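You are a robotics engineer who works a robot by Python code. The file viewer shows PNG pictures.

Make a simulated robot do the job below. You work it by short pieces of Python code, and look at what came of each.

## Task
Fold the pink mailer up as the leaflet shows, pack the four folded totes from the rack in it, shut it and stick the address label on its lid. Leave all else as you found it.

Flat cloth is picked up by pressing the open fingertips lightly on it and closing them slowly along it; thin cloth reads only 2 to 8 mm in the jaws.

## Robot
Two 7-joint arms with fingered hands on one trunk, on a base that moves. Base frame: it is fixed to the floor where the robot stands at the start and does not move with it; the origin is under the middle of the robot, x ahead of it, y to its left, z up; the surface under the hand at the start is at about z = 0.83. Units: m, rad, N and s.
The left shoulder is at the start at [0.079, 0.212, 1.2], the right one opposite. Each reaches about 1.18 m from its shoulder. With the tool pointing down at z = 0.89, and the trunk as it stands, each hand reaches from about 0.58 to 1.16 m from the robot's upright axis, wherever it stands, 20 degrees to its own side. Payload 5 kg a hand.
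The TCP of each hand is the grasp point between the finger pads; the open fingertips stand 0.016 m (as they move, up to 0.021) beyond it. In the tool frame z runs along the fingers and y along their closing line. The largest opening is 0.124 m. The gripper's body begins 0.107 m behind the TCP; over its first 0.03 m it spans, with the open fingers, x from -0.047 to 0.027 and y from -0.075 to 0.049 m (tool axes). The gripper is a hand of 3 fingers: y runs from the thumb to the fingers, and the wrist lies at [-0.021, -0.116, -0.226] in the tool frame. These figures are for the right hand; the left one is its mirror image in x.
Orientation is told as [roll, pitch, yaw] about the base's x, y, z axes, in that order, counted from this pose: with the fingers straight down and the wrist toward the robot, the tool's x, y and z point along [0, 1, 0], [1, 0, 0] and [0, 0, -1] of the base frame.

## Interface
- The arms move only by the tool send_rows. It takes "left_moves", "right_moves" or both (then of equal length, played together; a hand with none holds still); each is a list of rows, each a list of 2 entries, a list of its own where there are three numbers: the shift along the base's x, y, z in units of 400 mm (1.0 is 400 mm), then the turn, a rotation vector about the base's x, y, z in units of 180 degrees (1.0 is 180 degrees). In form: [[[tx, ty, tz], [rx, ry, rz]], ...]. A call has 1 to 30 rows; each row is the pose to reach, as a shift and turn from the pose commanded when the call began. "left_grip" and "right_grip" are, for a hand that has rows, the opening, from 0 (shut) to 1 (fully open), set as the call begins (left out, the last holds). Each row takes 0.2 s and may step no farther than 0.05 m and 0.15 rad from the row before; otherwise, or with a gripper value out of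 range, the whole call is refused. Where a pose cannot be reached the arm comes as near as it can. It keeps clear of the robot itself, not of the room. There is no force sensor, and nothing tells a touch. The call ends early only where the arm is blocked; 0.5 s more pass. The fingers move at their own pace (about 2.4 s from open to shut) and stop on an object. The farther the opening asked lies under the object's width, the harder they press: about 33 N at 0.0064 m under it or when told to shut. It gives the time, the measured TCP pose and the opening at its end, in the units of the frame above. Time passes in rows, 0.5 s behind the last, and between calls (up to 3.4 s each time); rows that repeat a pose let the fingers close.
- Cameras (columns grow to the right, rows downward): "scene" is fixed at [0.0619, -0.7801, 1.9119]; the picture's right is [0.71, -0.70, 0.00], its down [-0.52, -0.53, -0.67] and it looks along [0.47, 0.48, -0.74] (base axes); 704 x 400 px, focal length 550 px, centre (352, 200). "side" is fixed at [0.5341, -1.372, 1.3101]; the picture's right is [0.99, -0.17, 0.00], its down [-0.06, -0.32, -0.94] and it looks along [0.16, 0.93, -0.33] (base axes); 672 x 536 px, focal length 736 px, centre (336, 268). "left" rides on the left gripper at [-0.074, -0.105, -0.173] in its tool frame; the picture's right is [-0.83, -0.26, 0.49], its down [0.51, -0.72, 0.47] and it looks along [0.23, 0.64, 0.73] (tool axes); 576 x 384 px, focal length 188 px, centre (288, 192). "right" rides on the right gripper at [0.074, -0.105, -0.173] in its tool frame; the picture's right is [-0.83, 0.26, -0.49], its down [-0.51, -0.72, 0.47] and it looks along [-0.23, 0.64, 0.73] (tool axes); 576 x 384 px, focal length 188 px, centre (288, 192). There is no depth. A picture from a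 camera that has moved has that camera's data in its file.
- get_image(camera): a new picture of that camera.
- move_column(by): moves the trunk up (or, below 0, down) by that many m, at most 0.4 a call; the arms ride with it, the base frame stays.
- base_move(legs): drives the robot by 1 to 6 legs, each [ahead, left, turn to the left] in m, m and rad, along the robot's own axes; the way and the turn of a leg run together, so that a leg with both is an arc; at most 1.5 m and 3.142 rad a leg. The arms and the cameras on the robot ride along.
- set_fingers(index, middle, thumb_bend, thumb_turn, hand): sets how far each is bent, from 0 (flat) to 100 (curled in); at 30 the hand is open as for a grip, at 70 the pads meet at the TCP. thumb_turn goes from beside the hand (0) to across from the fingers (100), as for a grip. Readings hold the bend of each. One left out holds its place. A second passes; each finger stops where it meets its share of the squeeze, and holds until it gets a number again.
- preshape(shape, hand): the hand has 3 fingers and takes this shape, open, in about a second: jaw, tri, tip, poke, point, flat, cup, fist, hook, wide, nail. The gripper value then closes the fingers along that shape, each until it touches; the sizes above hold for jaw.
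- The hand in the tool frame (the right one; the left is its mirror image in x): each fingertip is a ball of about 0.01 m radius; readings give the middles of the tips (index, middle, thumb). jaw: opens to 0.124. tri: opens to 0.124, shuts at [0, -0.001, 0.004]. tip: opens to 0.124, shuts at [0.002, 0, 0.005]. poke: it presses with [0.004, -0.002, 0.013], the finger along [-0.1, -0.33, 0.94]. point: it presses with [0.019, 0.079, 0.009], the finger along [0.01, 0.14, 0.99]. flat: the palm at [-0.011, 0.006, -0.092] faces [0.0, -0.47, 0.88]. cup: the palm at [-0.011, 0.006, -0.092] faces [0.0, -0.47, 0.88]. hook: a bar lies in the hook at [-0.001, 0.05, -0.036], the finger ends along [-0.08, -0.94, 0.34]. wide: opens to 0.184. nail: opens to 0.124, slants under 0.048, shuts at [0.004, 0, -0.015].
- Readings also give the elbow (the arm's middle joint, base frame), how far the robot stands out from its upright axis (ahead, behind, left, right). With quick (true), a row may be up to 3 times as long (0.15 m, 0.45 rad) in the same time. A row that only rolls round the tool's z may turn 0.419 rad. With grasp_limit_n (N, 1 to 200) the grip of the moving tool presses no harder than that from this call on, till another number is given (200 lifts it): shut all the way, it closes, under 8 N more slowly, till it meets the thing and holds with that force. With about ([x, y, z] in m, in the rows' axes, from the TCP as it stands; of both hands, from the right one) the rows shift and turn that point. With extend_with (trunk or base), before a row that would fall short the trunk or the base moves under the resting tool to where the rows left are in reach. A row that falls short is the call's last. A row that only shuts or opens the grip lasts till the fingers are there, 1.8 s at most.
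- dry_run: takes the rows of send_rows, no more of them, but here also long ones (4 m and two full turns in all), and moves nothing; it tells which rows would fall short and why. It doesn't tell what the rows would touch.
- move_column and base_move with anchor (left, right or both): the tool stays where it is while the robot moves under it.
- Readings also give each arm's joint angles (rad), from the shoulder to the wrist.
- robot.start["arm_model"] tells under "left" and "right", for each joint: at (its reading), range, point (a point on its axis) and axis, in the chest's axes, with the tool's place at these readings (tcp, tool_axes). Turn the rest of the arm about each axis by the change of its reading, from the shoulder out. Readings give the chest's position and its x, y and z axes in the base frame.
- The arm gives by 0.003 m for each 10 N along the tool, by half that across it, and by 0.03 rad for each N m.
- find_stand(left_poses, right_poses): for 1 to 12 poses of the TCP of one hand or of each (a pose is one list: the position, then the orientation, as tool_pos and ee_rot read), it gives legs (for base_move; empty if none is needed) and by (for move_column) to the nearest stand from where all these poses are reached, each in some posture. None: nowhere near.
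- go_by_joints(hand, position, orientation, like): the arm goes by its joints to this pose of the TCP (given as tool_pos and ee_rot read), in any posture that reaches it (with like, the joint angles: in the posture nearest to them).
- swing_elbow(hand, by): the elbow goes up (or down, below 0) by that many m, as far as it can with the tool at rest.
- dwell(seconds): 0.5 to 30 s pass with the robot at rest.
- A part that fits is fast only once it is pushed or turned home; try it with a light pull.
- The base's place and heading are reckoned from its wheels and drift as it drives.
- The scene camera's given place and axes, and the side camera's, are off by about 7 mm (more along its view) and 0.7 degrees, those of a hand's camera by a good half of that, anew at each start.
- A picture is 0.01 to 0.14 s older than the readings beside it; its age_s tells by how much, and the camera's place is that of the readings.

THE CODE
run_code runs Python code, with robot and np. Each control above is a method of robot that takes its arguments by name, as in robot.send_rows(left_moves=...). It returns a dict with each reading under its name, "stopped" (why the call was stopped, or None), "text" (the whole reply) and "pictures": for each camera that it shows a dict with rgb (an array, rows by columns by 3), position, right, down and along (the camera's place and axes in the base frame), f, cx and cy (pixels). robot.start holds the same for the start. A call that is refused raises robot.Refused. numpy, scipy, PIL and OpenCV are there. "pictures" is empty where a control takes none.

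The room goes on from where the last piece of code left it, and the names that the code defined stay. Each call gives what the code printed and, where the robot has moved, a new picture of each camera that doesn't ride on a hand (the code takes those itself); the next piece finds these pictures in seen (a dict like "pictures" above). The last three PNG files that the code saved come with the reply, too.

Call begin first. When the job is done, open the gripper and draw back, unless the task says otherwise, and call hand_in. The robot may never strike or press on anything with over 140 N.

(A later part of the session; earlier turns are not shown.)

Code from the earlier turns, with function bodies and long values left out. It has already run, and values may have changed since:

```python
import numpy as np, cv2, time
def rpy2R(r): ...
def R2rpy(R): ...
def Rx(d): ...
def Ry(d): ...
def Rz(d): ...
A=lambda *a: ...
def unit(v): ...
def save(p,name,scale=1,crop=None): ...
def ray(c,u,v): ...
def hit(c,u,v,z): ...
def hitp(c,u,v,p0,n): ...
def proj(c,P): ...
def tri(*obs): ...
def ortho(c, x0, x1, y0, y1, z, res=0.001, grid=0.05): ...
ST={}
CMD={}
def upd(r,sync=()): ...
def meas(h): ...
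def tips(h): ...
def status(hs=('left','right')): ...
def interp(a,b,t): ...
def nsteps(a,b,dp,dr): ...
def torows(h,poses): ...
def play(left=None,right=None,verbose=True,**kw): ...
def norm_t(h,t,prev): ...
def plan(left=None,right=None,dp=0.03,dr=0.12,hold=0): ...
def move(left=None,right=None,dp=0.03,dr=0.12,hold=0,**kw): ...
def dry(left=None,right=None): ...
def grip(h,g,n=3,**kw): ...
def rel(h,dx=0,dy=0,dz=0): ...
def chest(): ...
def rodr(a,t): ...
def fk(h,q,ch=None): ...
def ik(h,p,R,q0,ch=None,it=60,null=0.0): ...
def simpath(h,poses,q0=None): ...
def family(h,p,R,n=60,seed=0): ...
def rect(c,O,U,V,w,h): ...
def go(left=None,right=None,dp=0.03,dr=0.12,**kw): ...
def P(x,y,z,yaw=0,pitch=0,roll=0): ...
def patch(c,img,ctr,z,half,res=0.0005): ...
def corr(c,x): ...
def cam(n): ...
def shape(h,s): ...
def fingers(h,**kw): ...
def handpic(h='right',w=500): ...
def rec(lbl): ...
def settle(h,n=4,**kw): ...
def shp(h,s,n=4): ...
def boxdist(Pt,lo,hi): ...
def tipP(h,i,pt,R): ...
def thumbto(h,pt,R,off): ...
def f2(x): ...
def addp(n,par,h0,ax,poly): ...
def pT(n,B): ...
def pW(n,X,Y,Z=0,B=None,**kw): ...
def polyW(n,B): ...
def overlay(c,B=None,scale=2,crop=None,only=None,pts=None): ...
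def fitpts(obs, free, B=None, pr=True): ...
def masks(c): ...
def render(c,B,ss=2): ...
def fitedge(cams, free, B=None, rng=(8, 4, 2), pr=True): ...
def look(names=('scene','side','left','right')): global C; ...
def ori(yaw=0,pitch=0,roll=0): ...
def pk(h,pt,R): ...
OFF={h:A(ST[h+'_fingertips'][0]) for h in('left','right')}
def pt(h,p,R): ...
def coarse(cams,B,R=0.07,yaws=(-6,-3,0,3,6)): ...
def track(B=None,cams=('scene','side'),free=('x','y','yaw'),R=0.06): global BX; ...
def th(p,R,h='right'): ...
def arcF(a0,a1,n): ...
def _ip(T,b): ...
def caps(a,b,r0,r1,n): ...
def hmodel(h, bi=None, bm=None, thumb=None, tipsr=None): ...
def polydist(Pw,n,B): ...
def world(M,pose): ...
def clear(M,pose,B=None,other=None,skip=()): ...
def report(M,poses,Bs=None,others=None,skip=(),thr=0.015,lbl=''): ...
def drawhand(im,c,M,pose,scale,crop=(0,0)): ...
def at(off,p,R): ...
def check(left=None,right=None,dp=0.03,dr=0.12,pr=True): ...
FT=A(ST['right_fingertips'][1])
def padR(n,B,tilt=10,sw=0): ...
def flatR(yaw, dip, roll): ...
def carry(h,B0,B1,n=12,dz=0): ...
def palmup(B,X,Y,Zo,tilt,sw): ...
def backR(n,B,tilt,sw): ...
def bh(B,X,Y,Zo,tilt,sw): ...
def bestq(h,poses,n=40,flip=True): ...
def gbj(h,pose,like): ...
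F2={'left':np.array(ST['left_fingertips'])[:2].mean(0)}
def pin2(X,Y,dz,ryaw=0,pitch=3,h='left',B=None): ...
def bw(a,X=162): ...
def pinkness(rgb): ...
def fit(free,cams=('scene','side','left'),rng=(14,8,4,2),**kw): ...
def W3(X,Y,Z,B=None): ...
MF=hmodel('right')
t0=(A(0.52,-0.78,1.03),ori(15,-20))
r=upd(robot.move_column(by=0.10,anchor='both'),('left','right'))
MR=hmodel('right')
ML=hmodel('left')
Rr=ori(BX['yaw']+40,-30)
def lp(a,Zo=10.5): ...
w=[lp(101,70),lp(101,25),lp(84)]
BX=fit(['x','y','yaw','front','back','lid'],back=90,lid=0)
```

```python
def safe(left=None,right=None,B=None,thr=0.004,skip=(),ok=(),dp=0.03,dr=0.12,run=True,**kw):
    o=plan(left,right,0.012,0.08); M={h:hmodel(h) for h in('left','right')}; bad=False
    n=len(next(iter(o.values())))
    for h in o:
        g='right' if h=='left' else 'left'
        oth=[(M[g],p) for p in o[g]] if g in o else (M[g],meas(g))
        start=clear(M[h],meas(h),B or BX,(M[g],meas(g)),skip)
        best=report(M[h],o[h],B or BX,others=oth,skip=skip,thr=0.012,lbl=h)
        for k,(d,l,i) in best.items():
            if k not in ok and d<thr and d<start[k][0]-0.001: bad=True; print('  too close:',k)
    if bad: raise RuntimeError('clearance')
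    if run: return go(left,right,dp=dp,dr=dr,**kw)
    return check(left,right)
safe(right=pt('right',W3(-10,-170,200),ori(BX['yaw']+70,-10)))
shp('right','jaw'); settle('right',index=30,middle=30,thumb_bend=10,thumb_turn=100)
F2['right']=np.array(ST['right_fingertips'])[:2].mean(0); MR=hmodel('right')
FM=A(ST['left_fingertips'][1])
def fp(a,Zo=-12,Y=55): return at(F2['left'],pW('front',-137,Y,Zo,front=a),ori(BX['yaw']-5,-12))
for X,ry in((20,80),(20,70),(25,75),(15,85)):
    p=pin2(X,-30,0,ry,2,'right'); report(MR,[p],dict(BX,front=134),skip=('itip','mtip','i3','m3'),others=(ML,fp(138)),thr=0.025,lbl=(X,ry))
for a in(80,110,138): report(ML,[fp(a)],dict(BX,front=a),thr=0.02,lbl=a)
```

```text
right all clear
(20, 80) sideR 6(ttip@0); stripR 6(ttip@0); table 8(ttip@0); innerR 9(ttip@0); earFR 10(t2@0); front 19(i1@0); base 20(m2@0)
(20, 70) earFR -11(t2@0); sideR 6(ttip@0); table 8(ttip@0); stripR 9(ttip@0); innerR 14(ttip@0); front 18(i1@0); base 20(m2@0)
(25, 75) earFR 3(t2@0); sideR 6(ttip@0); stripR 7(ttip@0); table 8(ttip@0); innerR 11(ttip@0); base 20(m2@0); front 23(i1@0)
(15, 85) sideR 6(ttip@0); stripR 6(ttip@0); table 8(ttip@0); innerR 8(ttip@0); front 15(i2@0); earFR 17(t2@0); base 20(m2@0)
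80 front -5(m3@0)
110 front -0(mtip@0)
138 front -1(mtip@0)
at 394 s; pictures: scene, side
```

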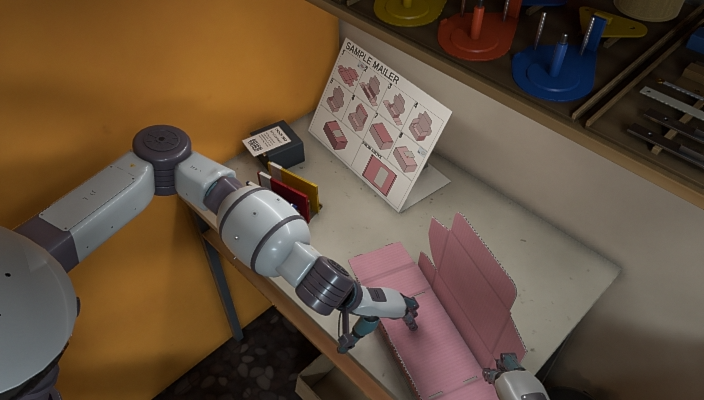

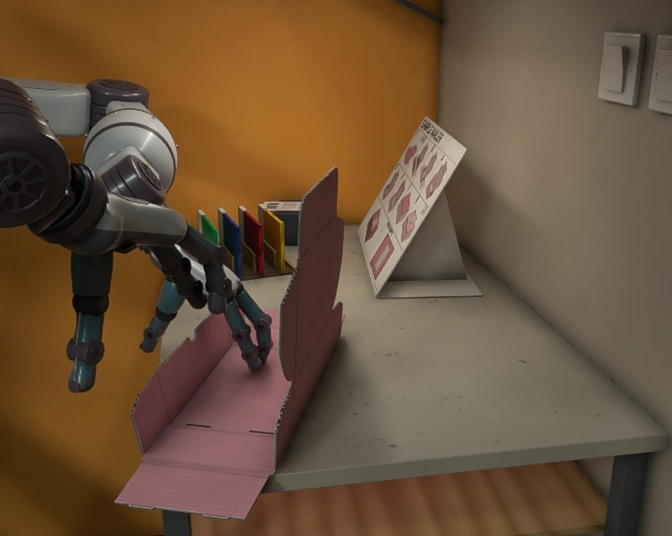

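```python
safe(left=[pin2(-15,60,0.09,0,0)])
safe(right=[pin2(18,-25,0.10,85,5,'right'),pin2(18,-25,0.008,85,5,'right')]); move(right=pin2(18,-25,-0.007,85,5,'right'),dp=0.005,hold=1); status(['right'])
p=fp(82,-24); w=[(p[0]+A(0,0,0.045),p[1]),p]
safe(left=w)
go(left=[fp(a,-11.5) for a in np.linspace(84,136,12)],dp=0.008,hold=1); status()
look(); B1=fit(['x','y','yaw','front','back'],cams=('scene','side','right','left'),front=128)
save(overlay(C['right'],B1),'r'); save(overlay(C['left'],B1),'l')
```

```text
left base 5(mtip@0); table 7(mtip@0)
right base 8(mtip@22); table 10(mtip@22)
right p [ 0.5539 -0.5645  0.8545] rpy [-0.2  3.3 63.6] err mm [ 1.4 -0.1  9. ] deg [ 1.4 -0.9  0.1] gap 0.1467 bend [30.0, 30.0, 13.0, 95.0]
    q [1.497, 1.049, -1.012, 1.759, 1.585, -1.133, -0.552] elbow [0.1464, -0.8917, 1.0617]
left front 4(m2@11)
left p [ 0.496  -0.3761  0.8754] rpy [  0.4 -12.9 -26.1] err mm [0.  2.2 4. ] deg [-0.1 -1.   0.4] gap 0.1469 bend [31.0, 30.0, 7.0, 96.0]
    q [1.951, 0.555, -1.716, 2.142, 0.483, -1.183, 1.384] elbow [0.3419, 0.1524, 1.129]
right p [ 0.5544 -0.5626  0.8527] rpy [-0.2  3.5 63.5] err mm [1.9 1.8 7.2] deg [ 1.3 -0.8  0. ] gap 0.1466 bend [30.0, 30.0, 12.0, 95.0]
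    q [1.497, 1.045, -1.012, 1.759, 1.583, -1.129, -0.548] elbow [0.153, -0.8918, 1.0654]
{'x': 0.5796, 'y': -0.4717, 'yaw': -21.4388, 'front': 126.6372, 'back': 87.9956} n 709 med 0.5
at 405 s; pictures: scene, side, r.png, l.png
```

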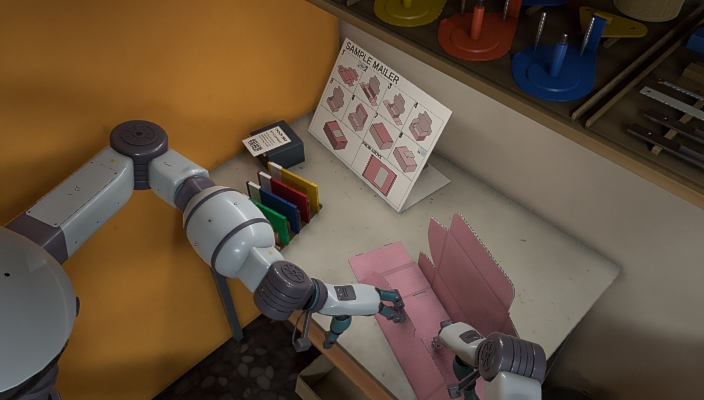

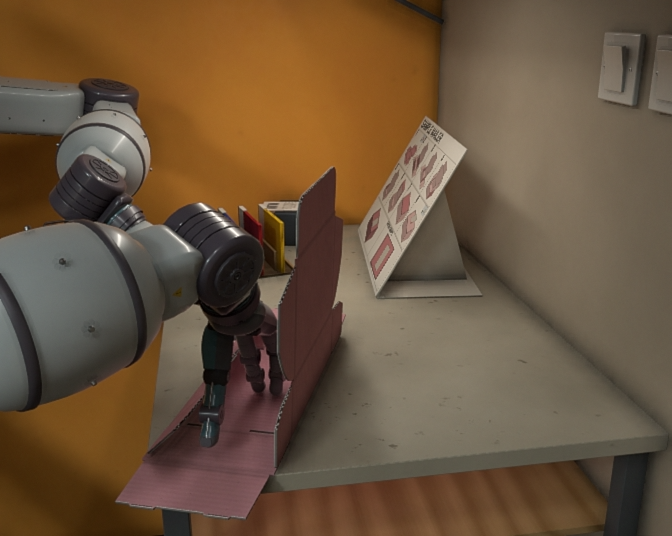

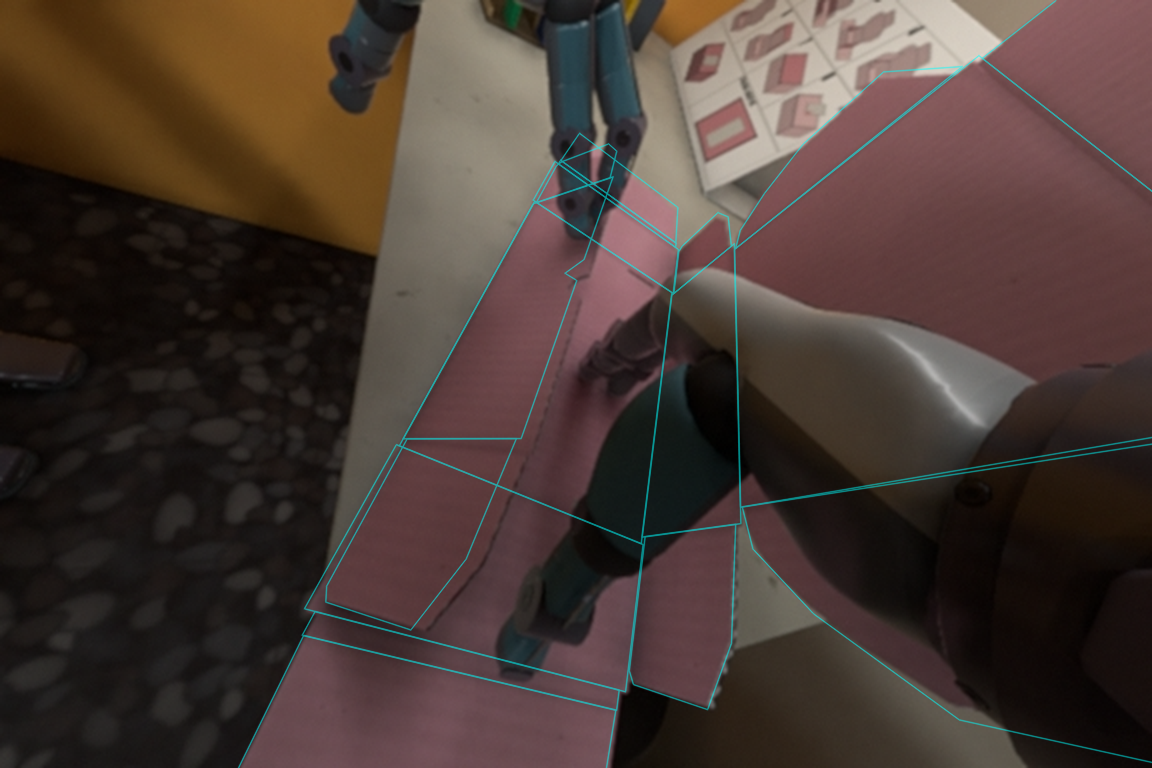

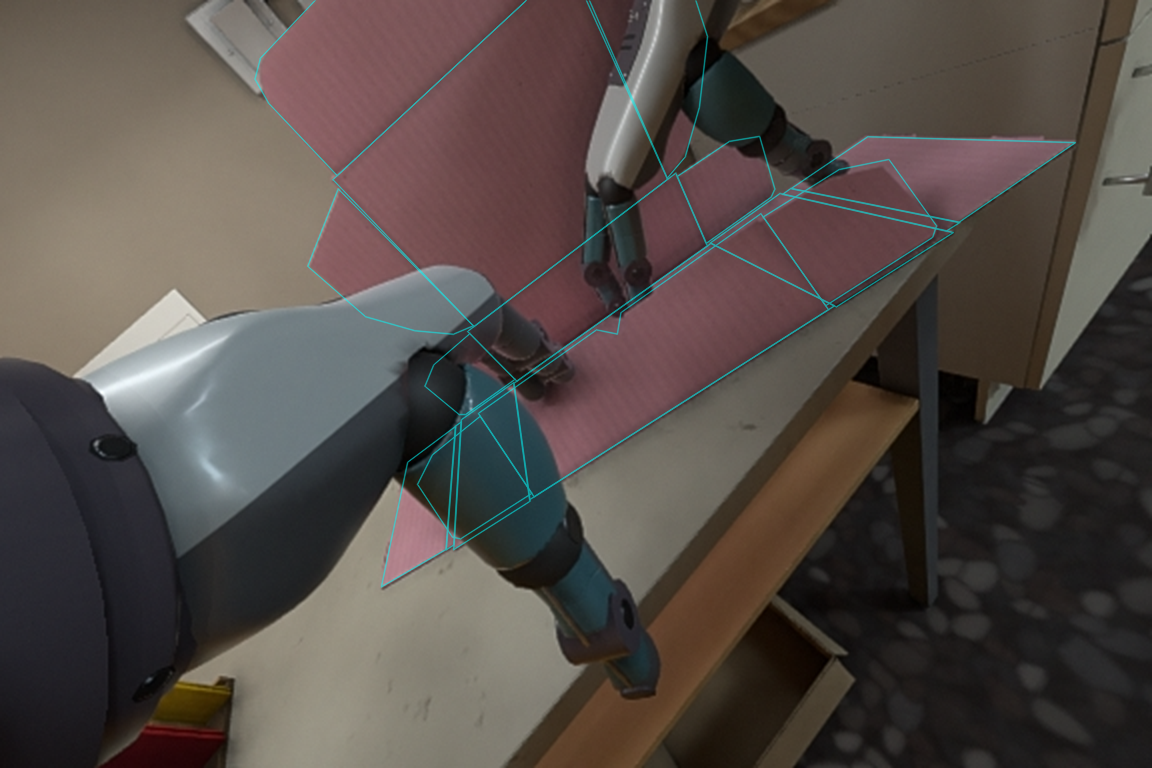

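```python
go(left=[fp(a,-13) for a in(125,110,95)]+[fp(85,-25)],dp=0.012,hold=3)
look(); BX=fit(['x','y','yaw','front','back','lid'],cams=('scene','side','right','left'),front=91)
save(overlay(C['right']),'r'); save(overlay(C['left']),'l')
```

```text
{'x': 0.5784, 'y': -0.473, 'yaw': -21.2097, 'front': 91.7408, 'back': 88.2532, 'lid': -0.6353} n 710 med 0.45
at 408 s; pictures: scene, side, r.png, l.png
```

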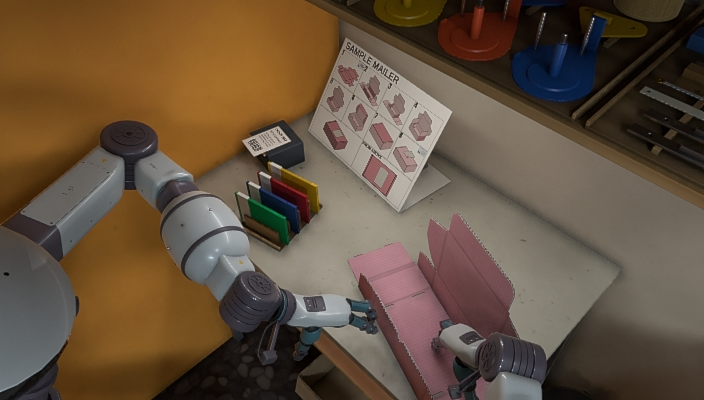

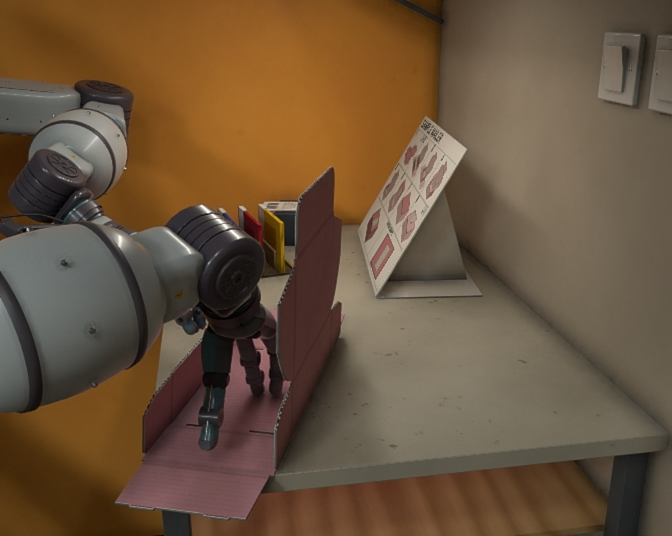

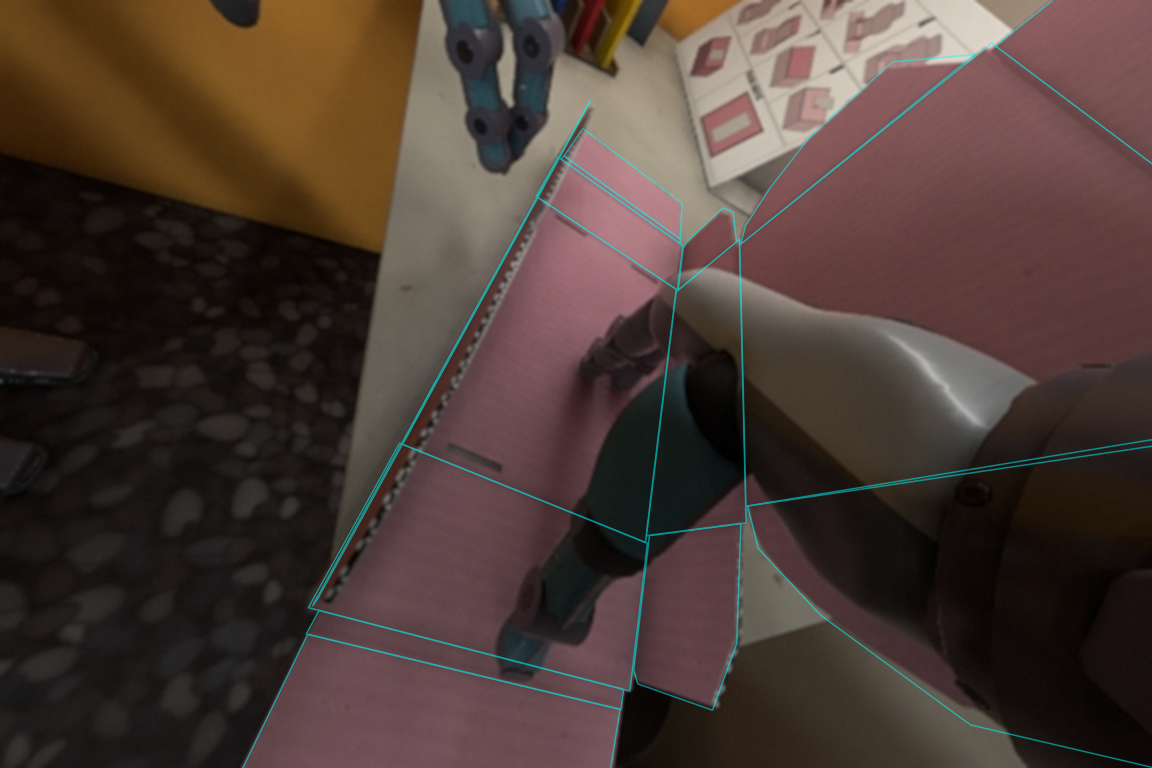

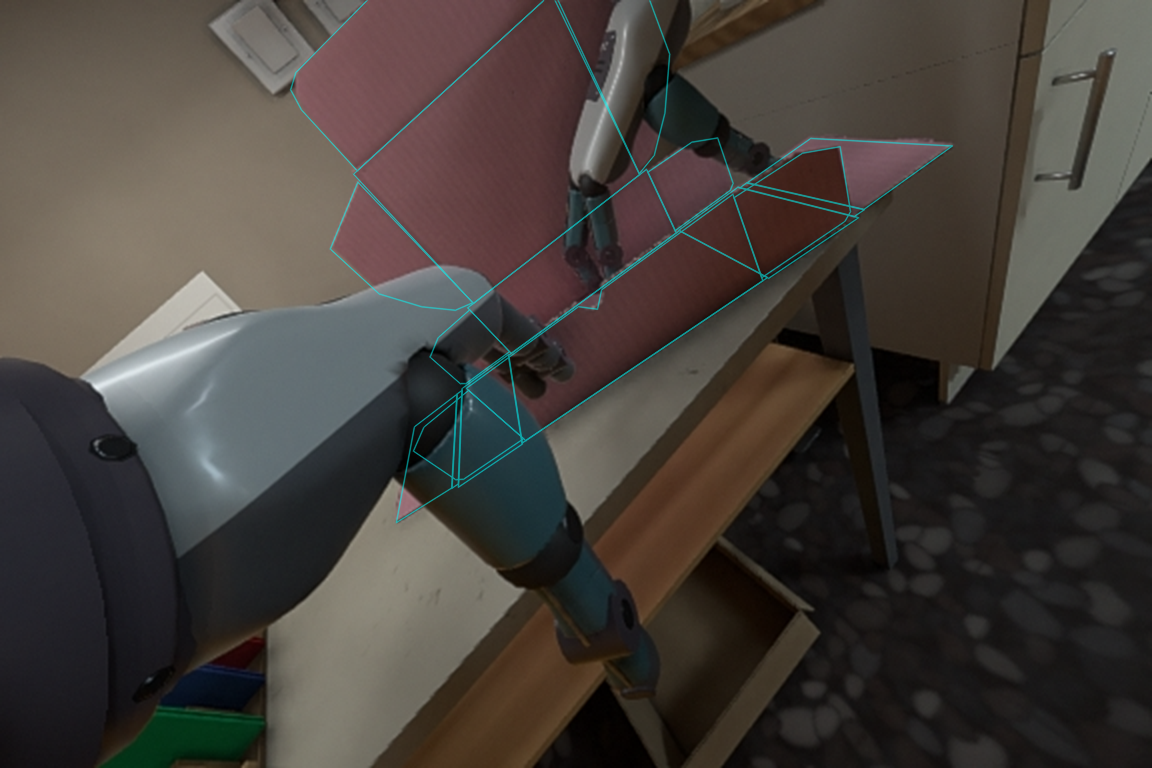

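```python
BX['front']=93
safe(right=[pin2(18,-25,0.02,85,5,'right'),pin2(10,-120,0.12,85,0,'right')],ok=('base',))
p=CMD['left']; safe(left=[(p[0]+A(0,0,0.05),p[1]),pin2(0,40,0.10,0,3),pin2(0,40,0.008,0,3)]); move(left=pin2(0,40,-0.006,0,3),dp=0.005,hold=1)
shp('right','point'); upd(robot.dwell(seconds=1)); OFF['right']=A(ST['right_fingertips'][0]); MR=hmodel('right'); ML=hmodel('left')
def earpt(n,a,r=47,h=24,Zo=-12.5):
    sx=-1 if n[3]=='F' else 1; sy=1 if n[4]=='L' else -1
    if a>90: r=(r-12.5*np.cos(np.radians(a)))/np.sin(np.radians(a))*0.96 if a>100 else r
    return pW(n,sx*(76.5+h),sy*(115+r),Zo,**{n:a})
for n,opts in(('earFR',((80,-10,0),(65,-10,0),(90,-10,0))),('earBR',((90,-10,0),(100,-10,0),(90,-20,0),(85,-15,10),(85,-15,-10)))):
    for ry,pi,ro in opts:
        al=np.linspace(0,135,10); Bs=[dict(BX,**({n:a} if n=='earFR' else {n:a,'earFR':95})) for a in al]
        ps=[pt('right',earpt(n,a),ori(BX['yaw']+ry,pi,ro)) for a in al]
        report(MR,ps,Bs,others=(ML,meas('left')),skip=('itip','i3'),thr=0.02,lbl=(n,ry,pi,ro))
```

```text
right base 2(itip@0); table 4(itip@0)
left base 7(mtip@22); table 9(mtip@22)
('earFR', 80, -10, 0) earFR 1(i2@0)
('earFR', 65, -10, 0) earFR -0(i2@9)
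('earFR', 90, -10, 0) earFR -1(i2@0)
('earBR', 90, -10, 0) earBR -2(i2@0); dustR 1(palm@7); earFR 2(ttip@9); back 17(m1@9); lid 19(palm@9)
('earBR', 100, -10, 0) dustR -12(palm@9); earBR -1(m1@9); lid 7(palm@9); earFR 9(ttip@9); back 9(m1@9)
('earBR', 90, -20, 0) earBR -2(i2@0); earFR 4(ttip@9); dustR 8(palm@9); back 18(m1@9)
('earBR', 85, -15, 10) dustR -4(palm@9); earBR 1(i2@0); earFR 4(ttip@9); back 13(m1@9); lid 17(m1@9)
('earBR', 85, -15, -10) earBR -8(i2@0); earFR -4(ttip@9)
at 418 s; pictures: scene, side
```

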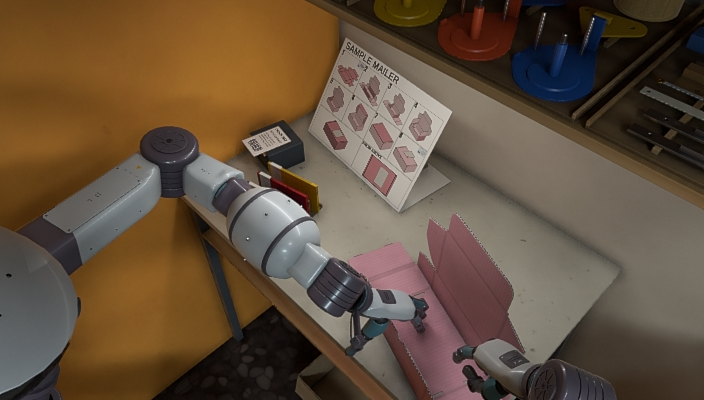

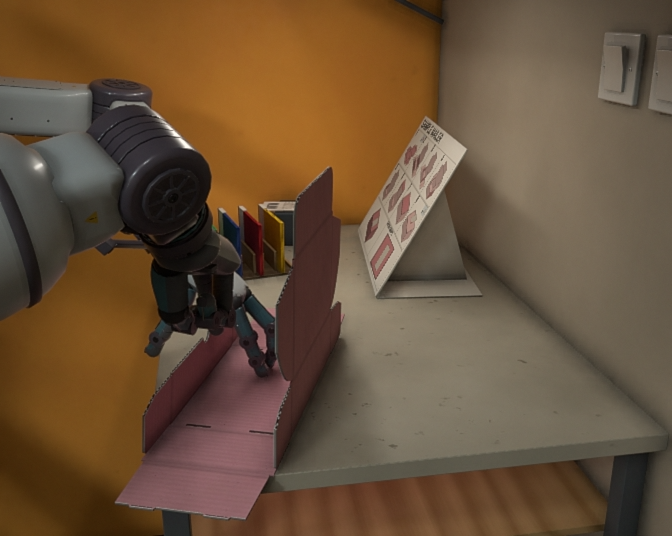

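```python
n='earBR'; Rr=ori(BX['yaw']+90,-20)
w=[pt('right',W3(0,-235,130),Rr),pt('right',W3(105,-225,80),Rr),pt('right',earpt(n,0,Zo=-28)+A(0,0,0.0),Rr)]
safe(right=w)
go(right=[pt('right',earpt(n,a),Rr) for a in np.linspace(0,135,16)],dp=0.008,hold=1); status()
look(); save(overlay(C['left'],dict(BX,earBR=135)),'l0')
p135=CMD['right']
go(right=[pt('right',earpt(n,a),Rr) for a in (120,105,90)]+[pt('right',earpt(n,90,Zo=-45),Rr)],dp=0.012,hold=2)
look(); BX=fit(['x','y','yaw','back','lid'],cams=('scene','side','right','left'),earBR=92)
save(overlay(C['left']),'l'); save(overlay(C['right']),'r')
```

```text
right all clear
left p [ 0.5238 -0.4126  0.8503] rpy [  0.1   1.4 -20.6] err mm [-1.2  1.3  6.5] deg [-0.5 -1.5  0.6] gap 0.1487 bend [30.0, 34.0, 6.0, 96.0]
    q [1.981, 0.394, -1.688, 1.901, 0.813, -1.243, 1.299] elbow [0.375, 0.0816, 1.1358]
right p [ 0.5601 -0.6181  0.8305] rpy [  0.1 -19.8  69.2] err mm [ 1.6  0.9 -0.5] deg [-0.2  0.1  0.4] gap 0.0002 bend [28.0, 100.0, 99.0, 86.0]
    q [1.306, 1.147, -0.911, 1.588, 2.171, -0.944, -1.206] elbow [0.0894, -0.9187, 1.0483]
{'x': 0.5793, 'y': -0.4646, 'yaw': -21.5417, 'back': 89.8186, 'lid': 0.8289} n 591 med 0.42
at 429 s; pictures: scene, side, l0.png, l.png, r.png
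```

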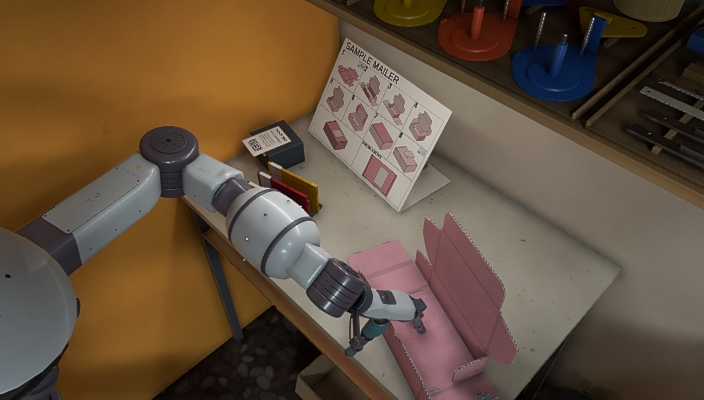

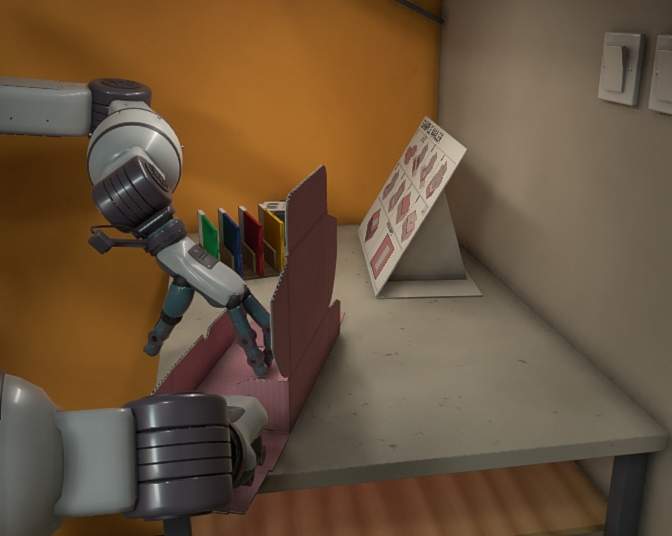

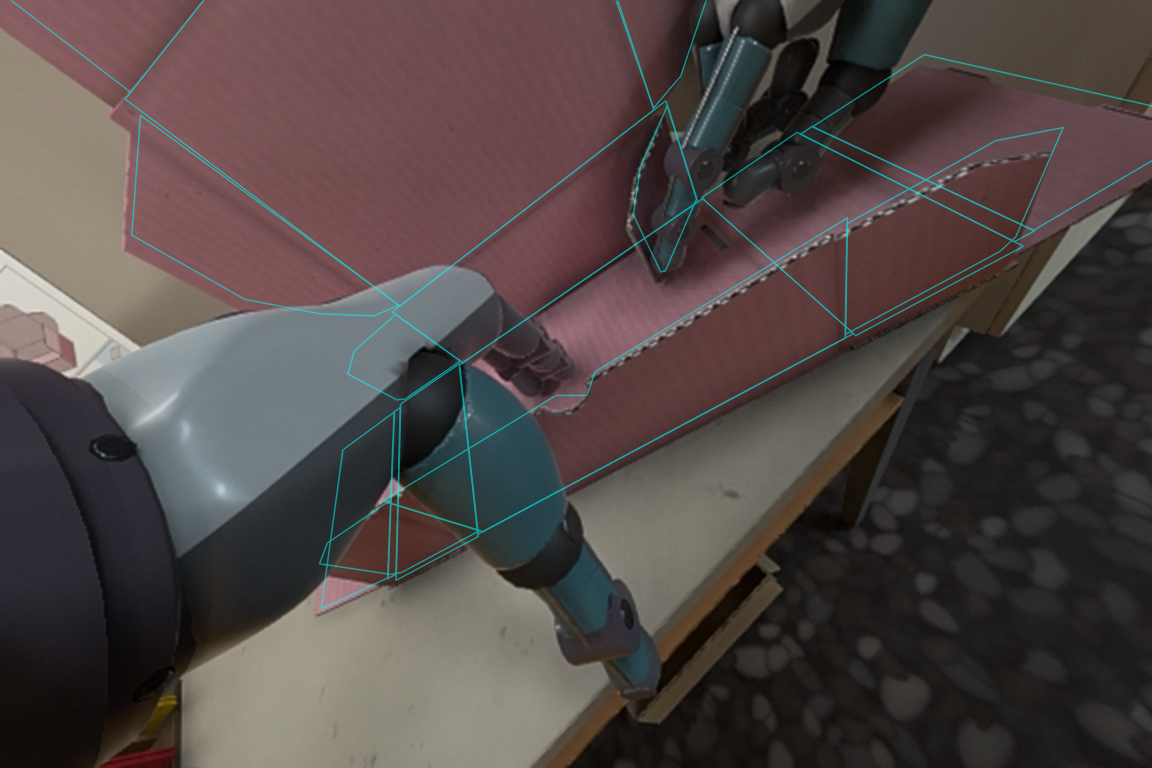

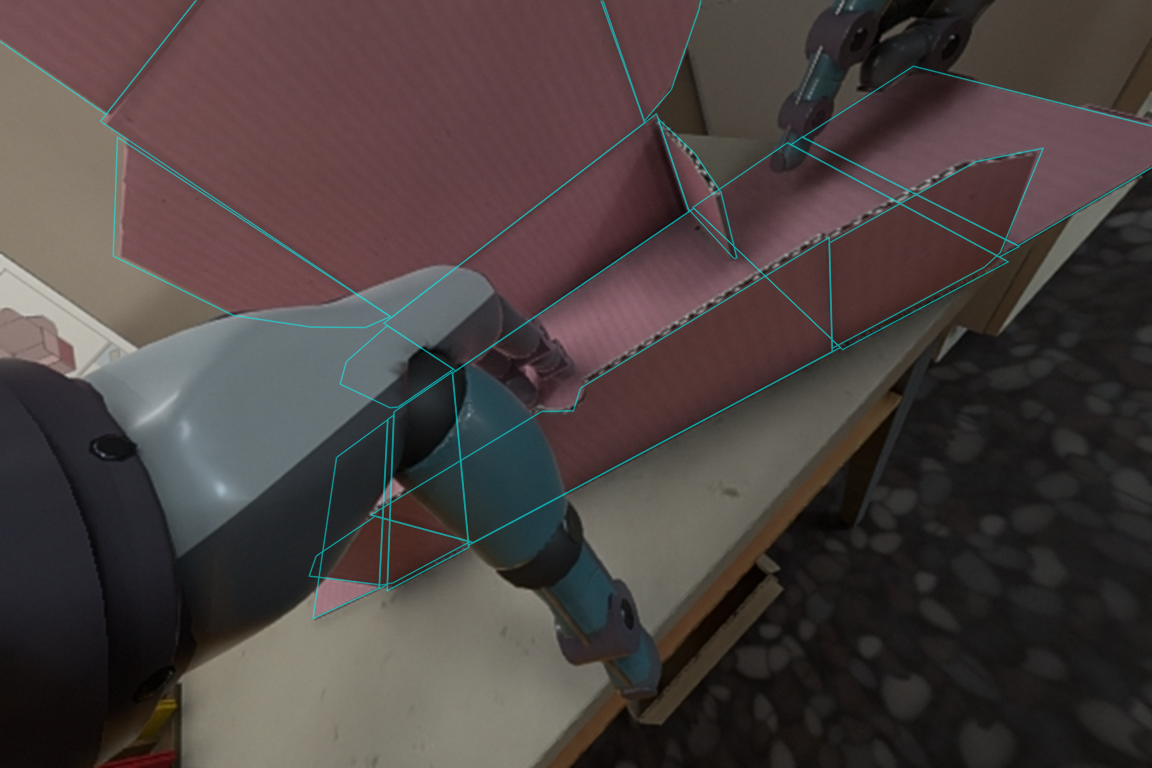

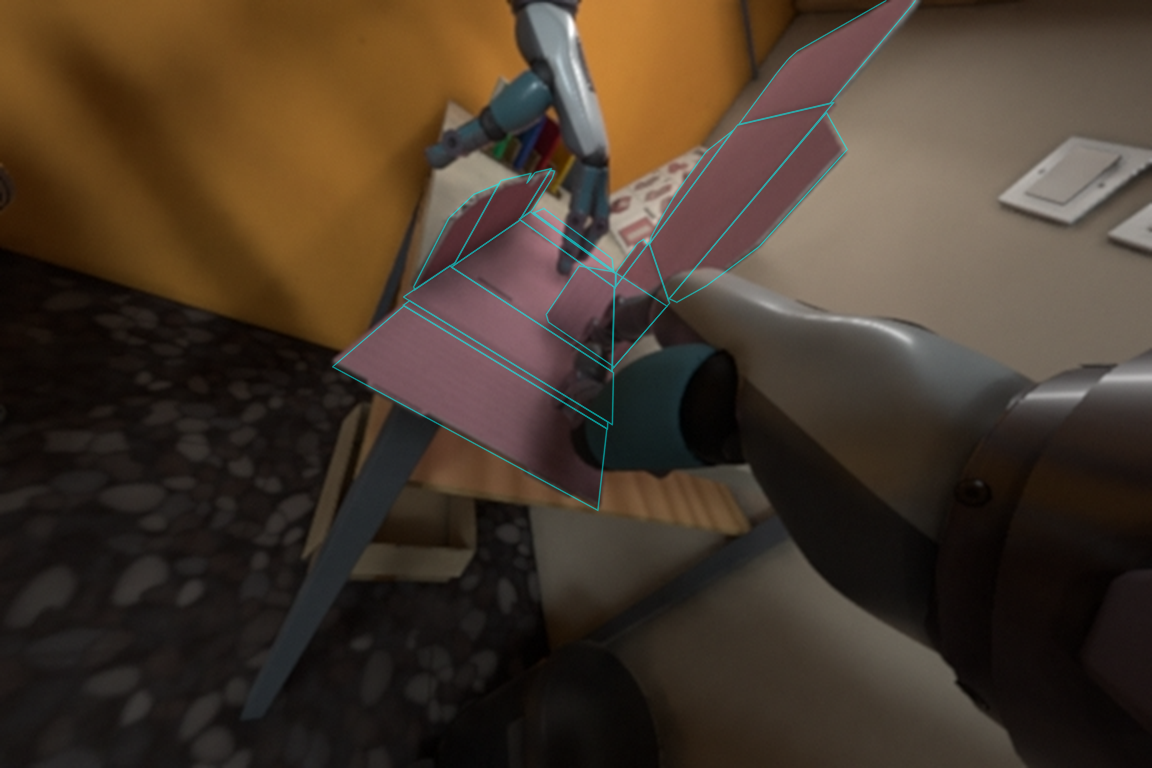

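```python
go(left=rel('left',0,0,0.014),dp=0.01); settle('left',index=30,middle=30); go(left=pin2(0,30,0.006,0,3),dp=0.01); move(left=pin2(0,30,-0.008,0,3),dp=0.005,hold=1)
n='earFR'; Rr=ori(BX['yaw']+72,-14)
al=np.linspace(0,137,16)
report(MR,[pt('right',earpt(n,a),Rr) for a in al],[dict(BX,**{n:a}) for a in al],others=(ML,meas('left')),skip=('itip','i3'),thr=0.02)
w=[pt('right',W3(0,-225,60),Rr),pt('right',W3(-105,-220,70),Rr),pt('right',earpt(n,0,Zo=-28),Rr)]
safe(right=w)
go(right=[pt('right',earpt(n,a),Rr) for a in al],dp=0.012,hold=0); status()
look(); save(overlay(C['left'],dict(BX,earFR=135)),'l0')
go(right=[pt('right',earpt(n,a),Rr) for a in (120,105,90)]+[pt('right',earpt(n,90,Zo=-45),Rr)],dp=0.012,hold=2)
look(); BX=fit(['x','y','yaw','back','lid','front'],cams=('scene','side','right','left'),earFR=92)
save(overlay(C['left']),'l'); save(overlay(C['scene'],scale=4,crop=(300,180,600,400)),'s')
```

```text
earBR -3(m1@15); earFR 1(i2@15)
right all clear
left p [ 0.5212 -0.4149  0.8492] rpy [  0.2   1.3 -21.4] err mm [-1.4 -0.4  7.4] deg [-0.5 -1.6  0.2] gap 0.1468 bend [31.0, 30.0, 6.0, 96.0]
    q [1.974, 0.393, -1.696, 1.899, 0.806, -1.23, 1.295] elbow [0.3727, 0.0797, 1.1377]
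right p [ 0.5117 -0.5939  0.8335] rpy [  0.  -13.5  50.7] err mm [ 1. -2. -0.] deg [-0.4  0.3  0.2] gap 0.0002 bend [28.0, 100.0, 99.0, 86.0]
    q [1.197, 1.281, -0.897, 1.922, 1.698, -0.644, -0.538] elbow [0.0372, -0.944, 1.0838]
{'x': 0.5785, 'y': -0.4627, 'yaw': -20.8176, 'back': 90.0613, 'lid': 0.2646, 'front': 90.5439} n 685 med 0.5
at 444 s; pictures: scene, side, l0.png, l.png, s.png
```

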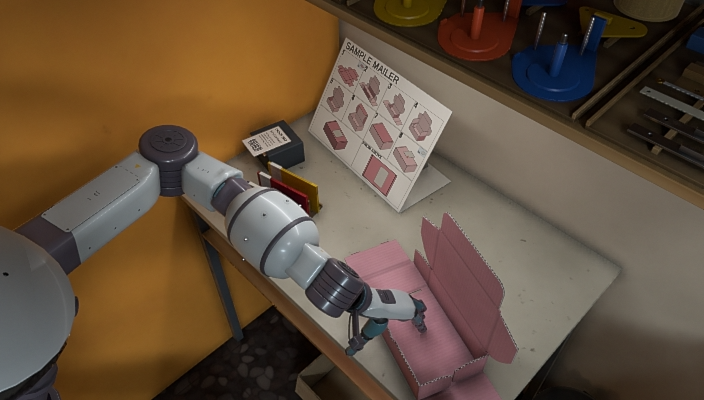

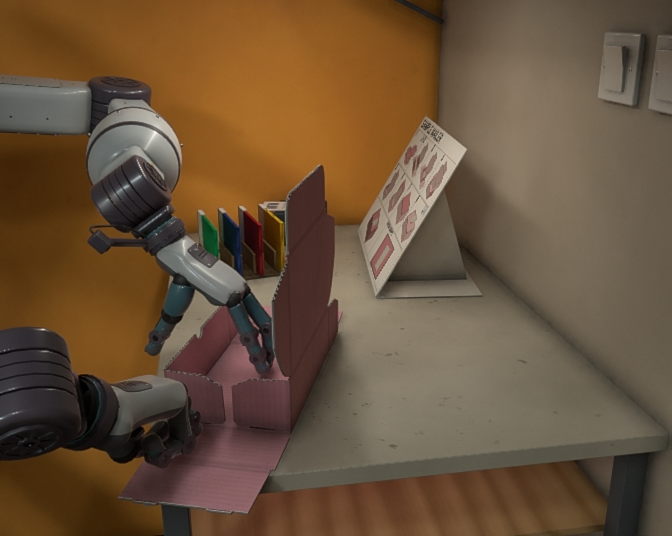

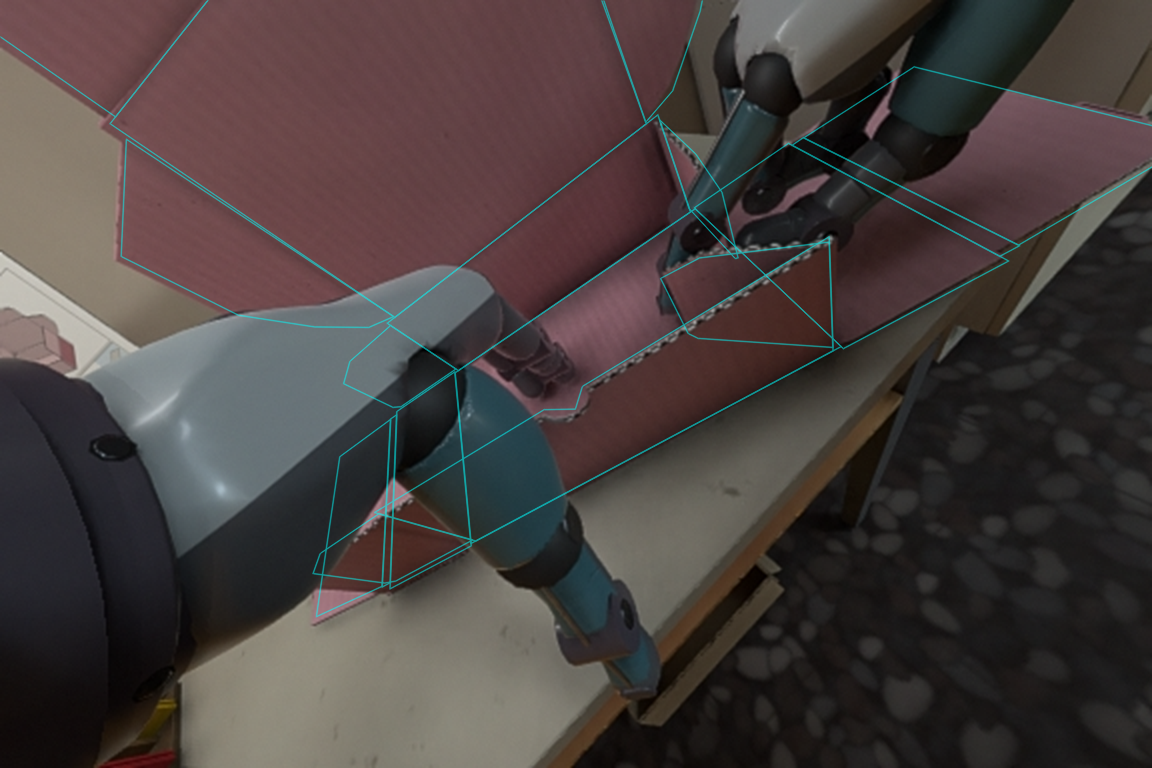

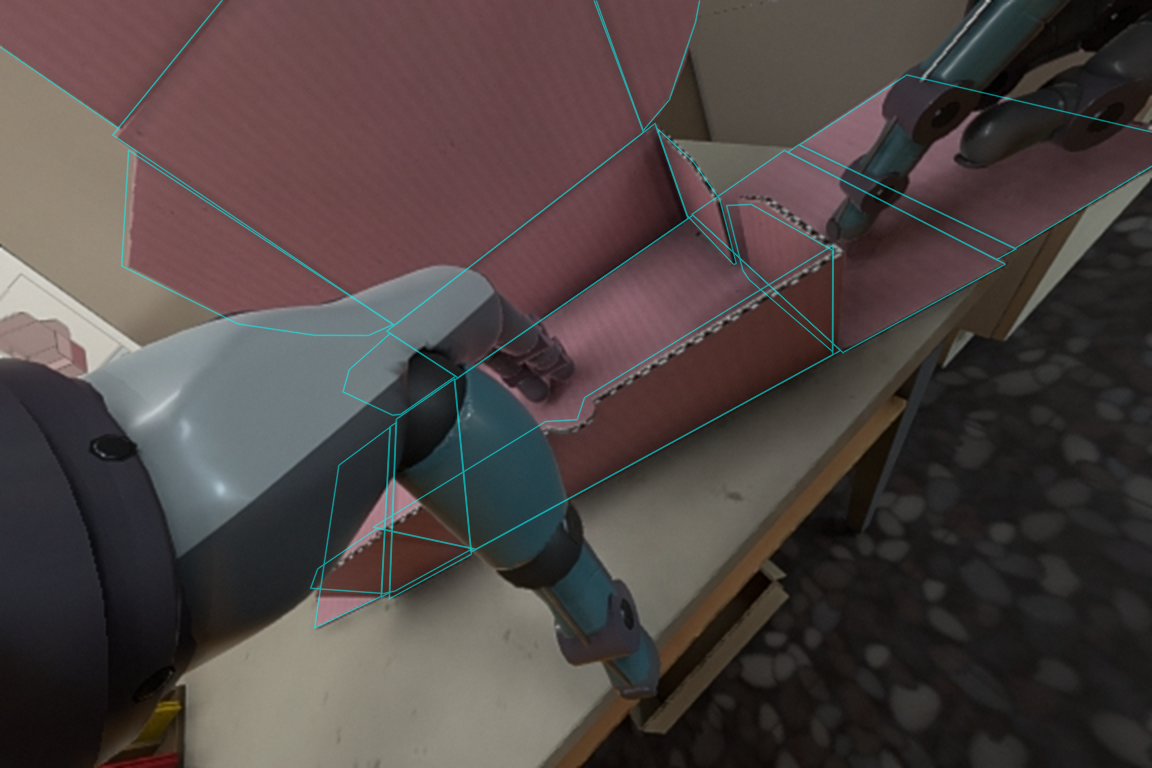

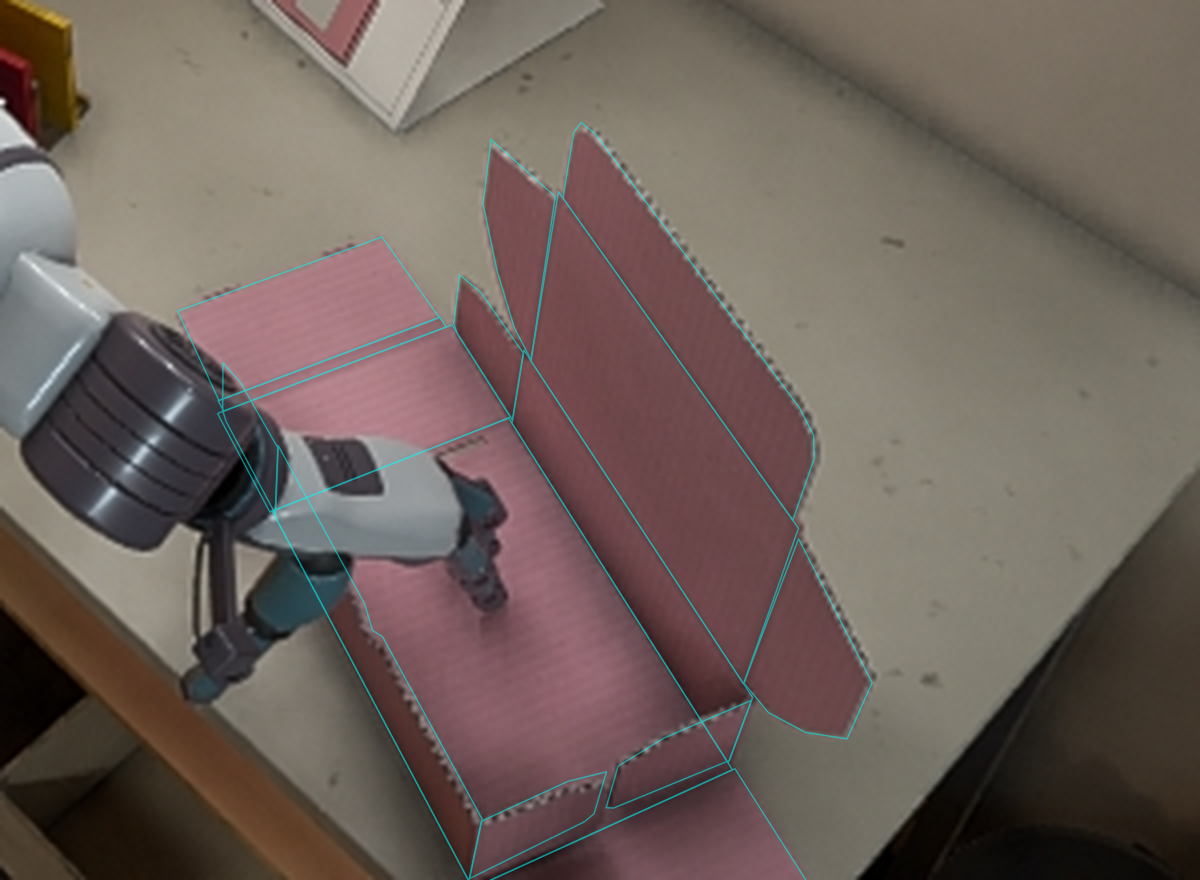

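```python
n='earFR'
go(right=[pt('right',earpt(n,a),Rr) for a in (88,100,112,124,134,141)],dp=0.01,hold=1)
go(right=[pt('right',earpt(n,a),Rr) for a in (120,105,90)]+[pt('right',earpt(n,90,Zo=-45),Rr),pt('right',W3(-30,-230,110),Rr)],dp=0.015,hold=1)
look(); BX=fit(['x','y','yaw','back','lid','front'],cams=('scene','side','right','left'),earFR=94)
save(overlay(C['left'],scale=5,crop=(280,20,560,220)),'l'); save(overlay(C['side'],scale=6,crop=(110,330,340,520)),'d')
```

```text
{'x': 0.5714, 'y': -0.4596, 'yaw': -27.802, 'back': 89.4102, 'lid': 0.9853, 'front': 88.4081} n 719 med 0.57
at 452 s; pictures: scene, side, l.png, d.png
```

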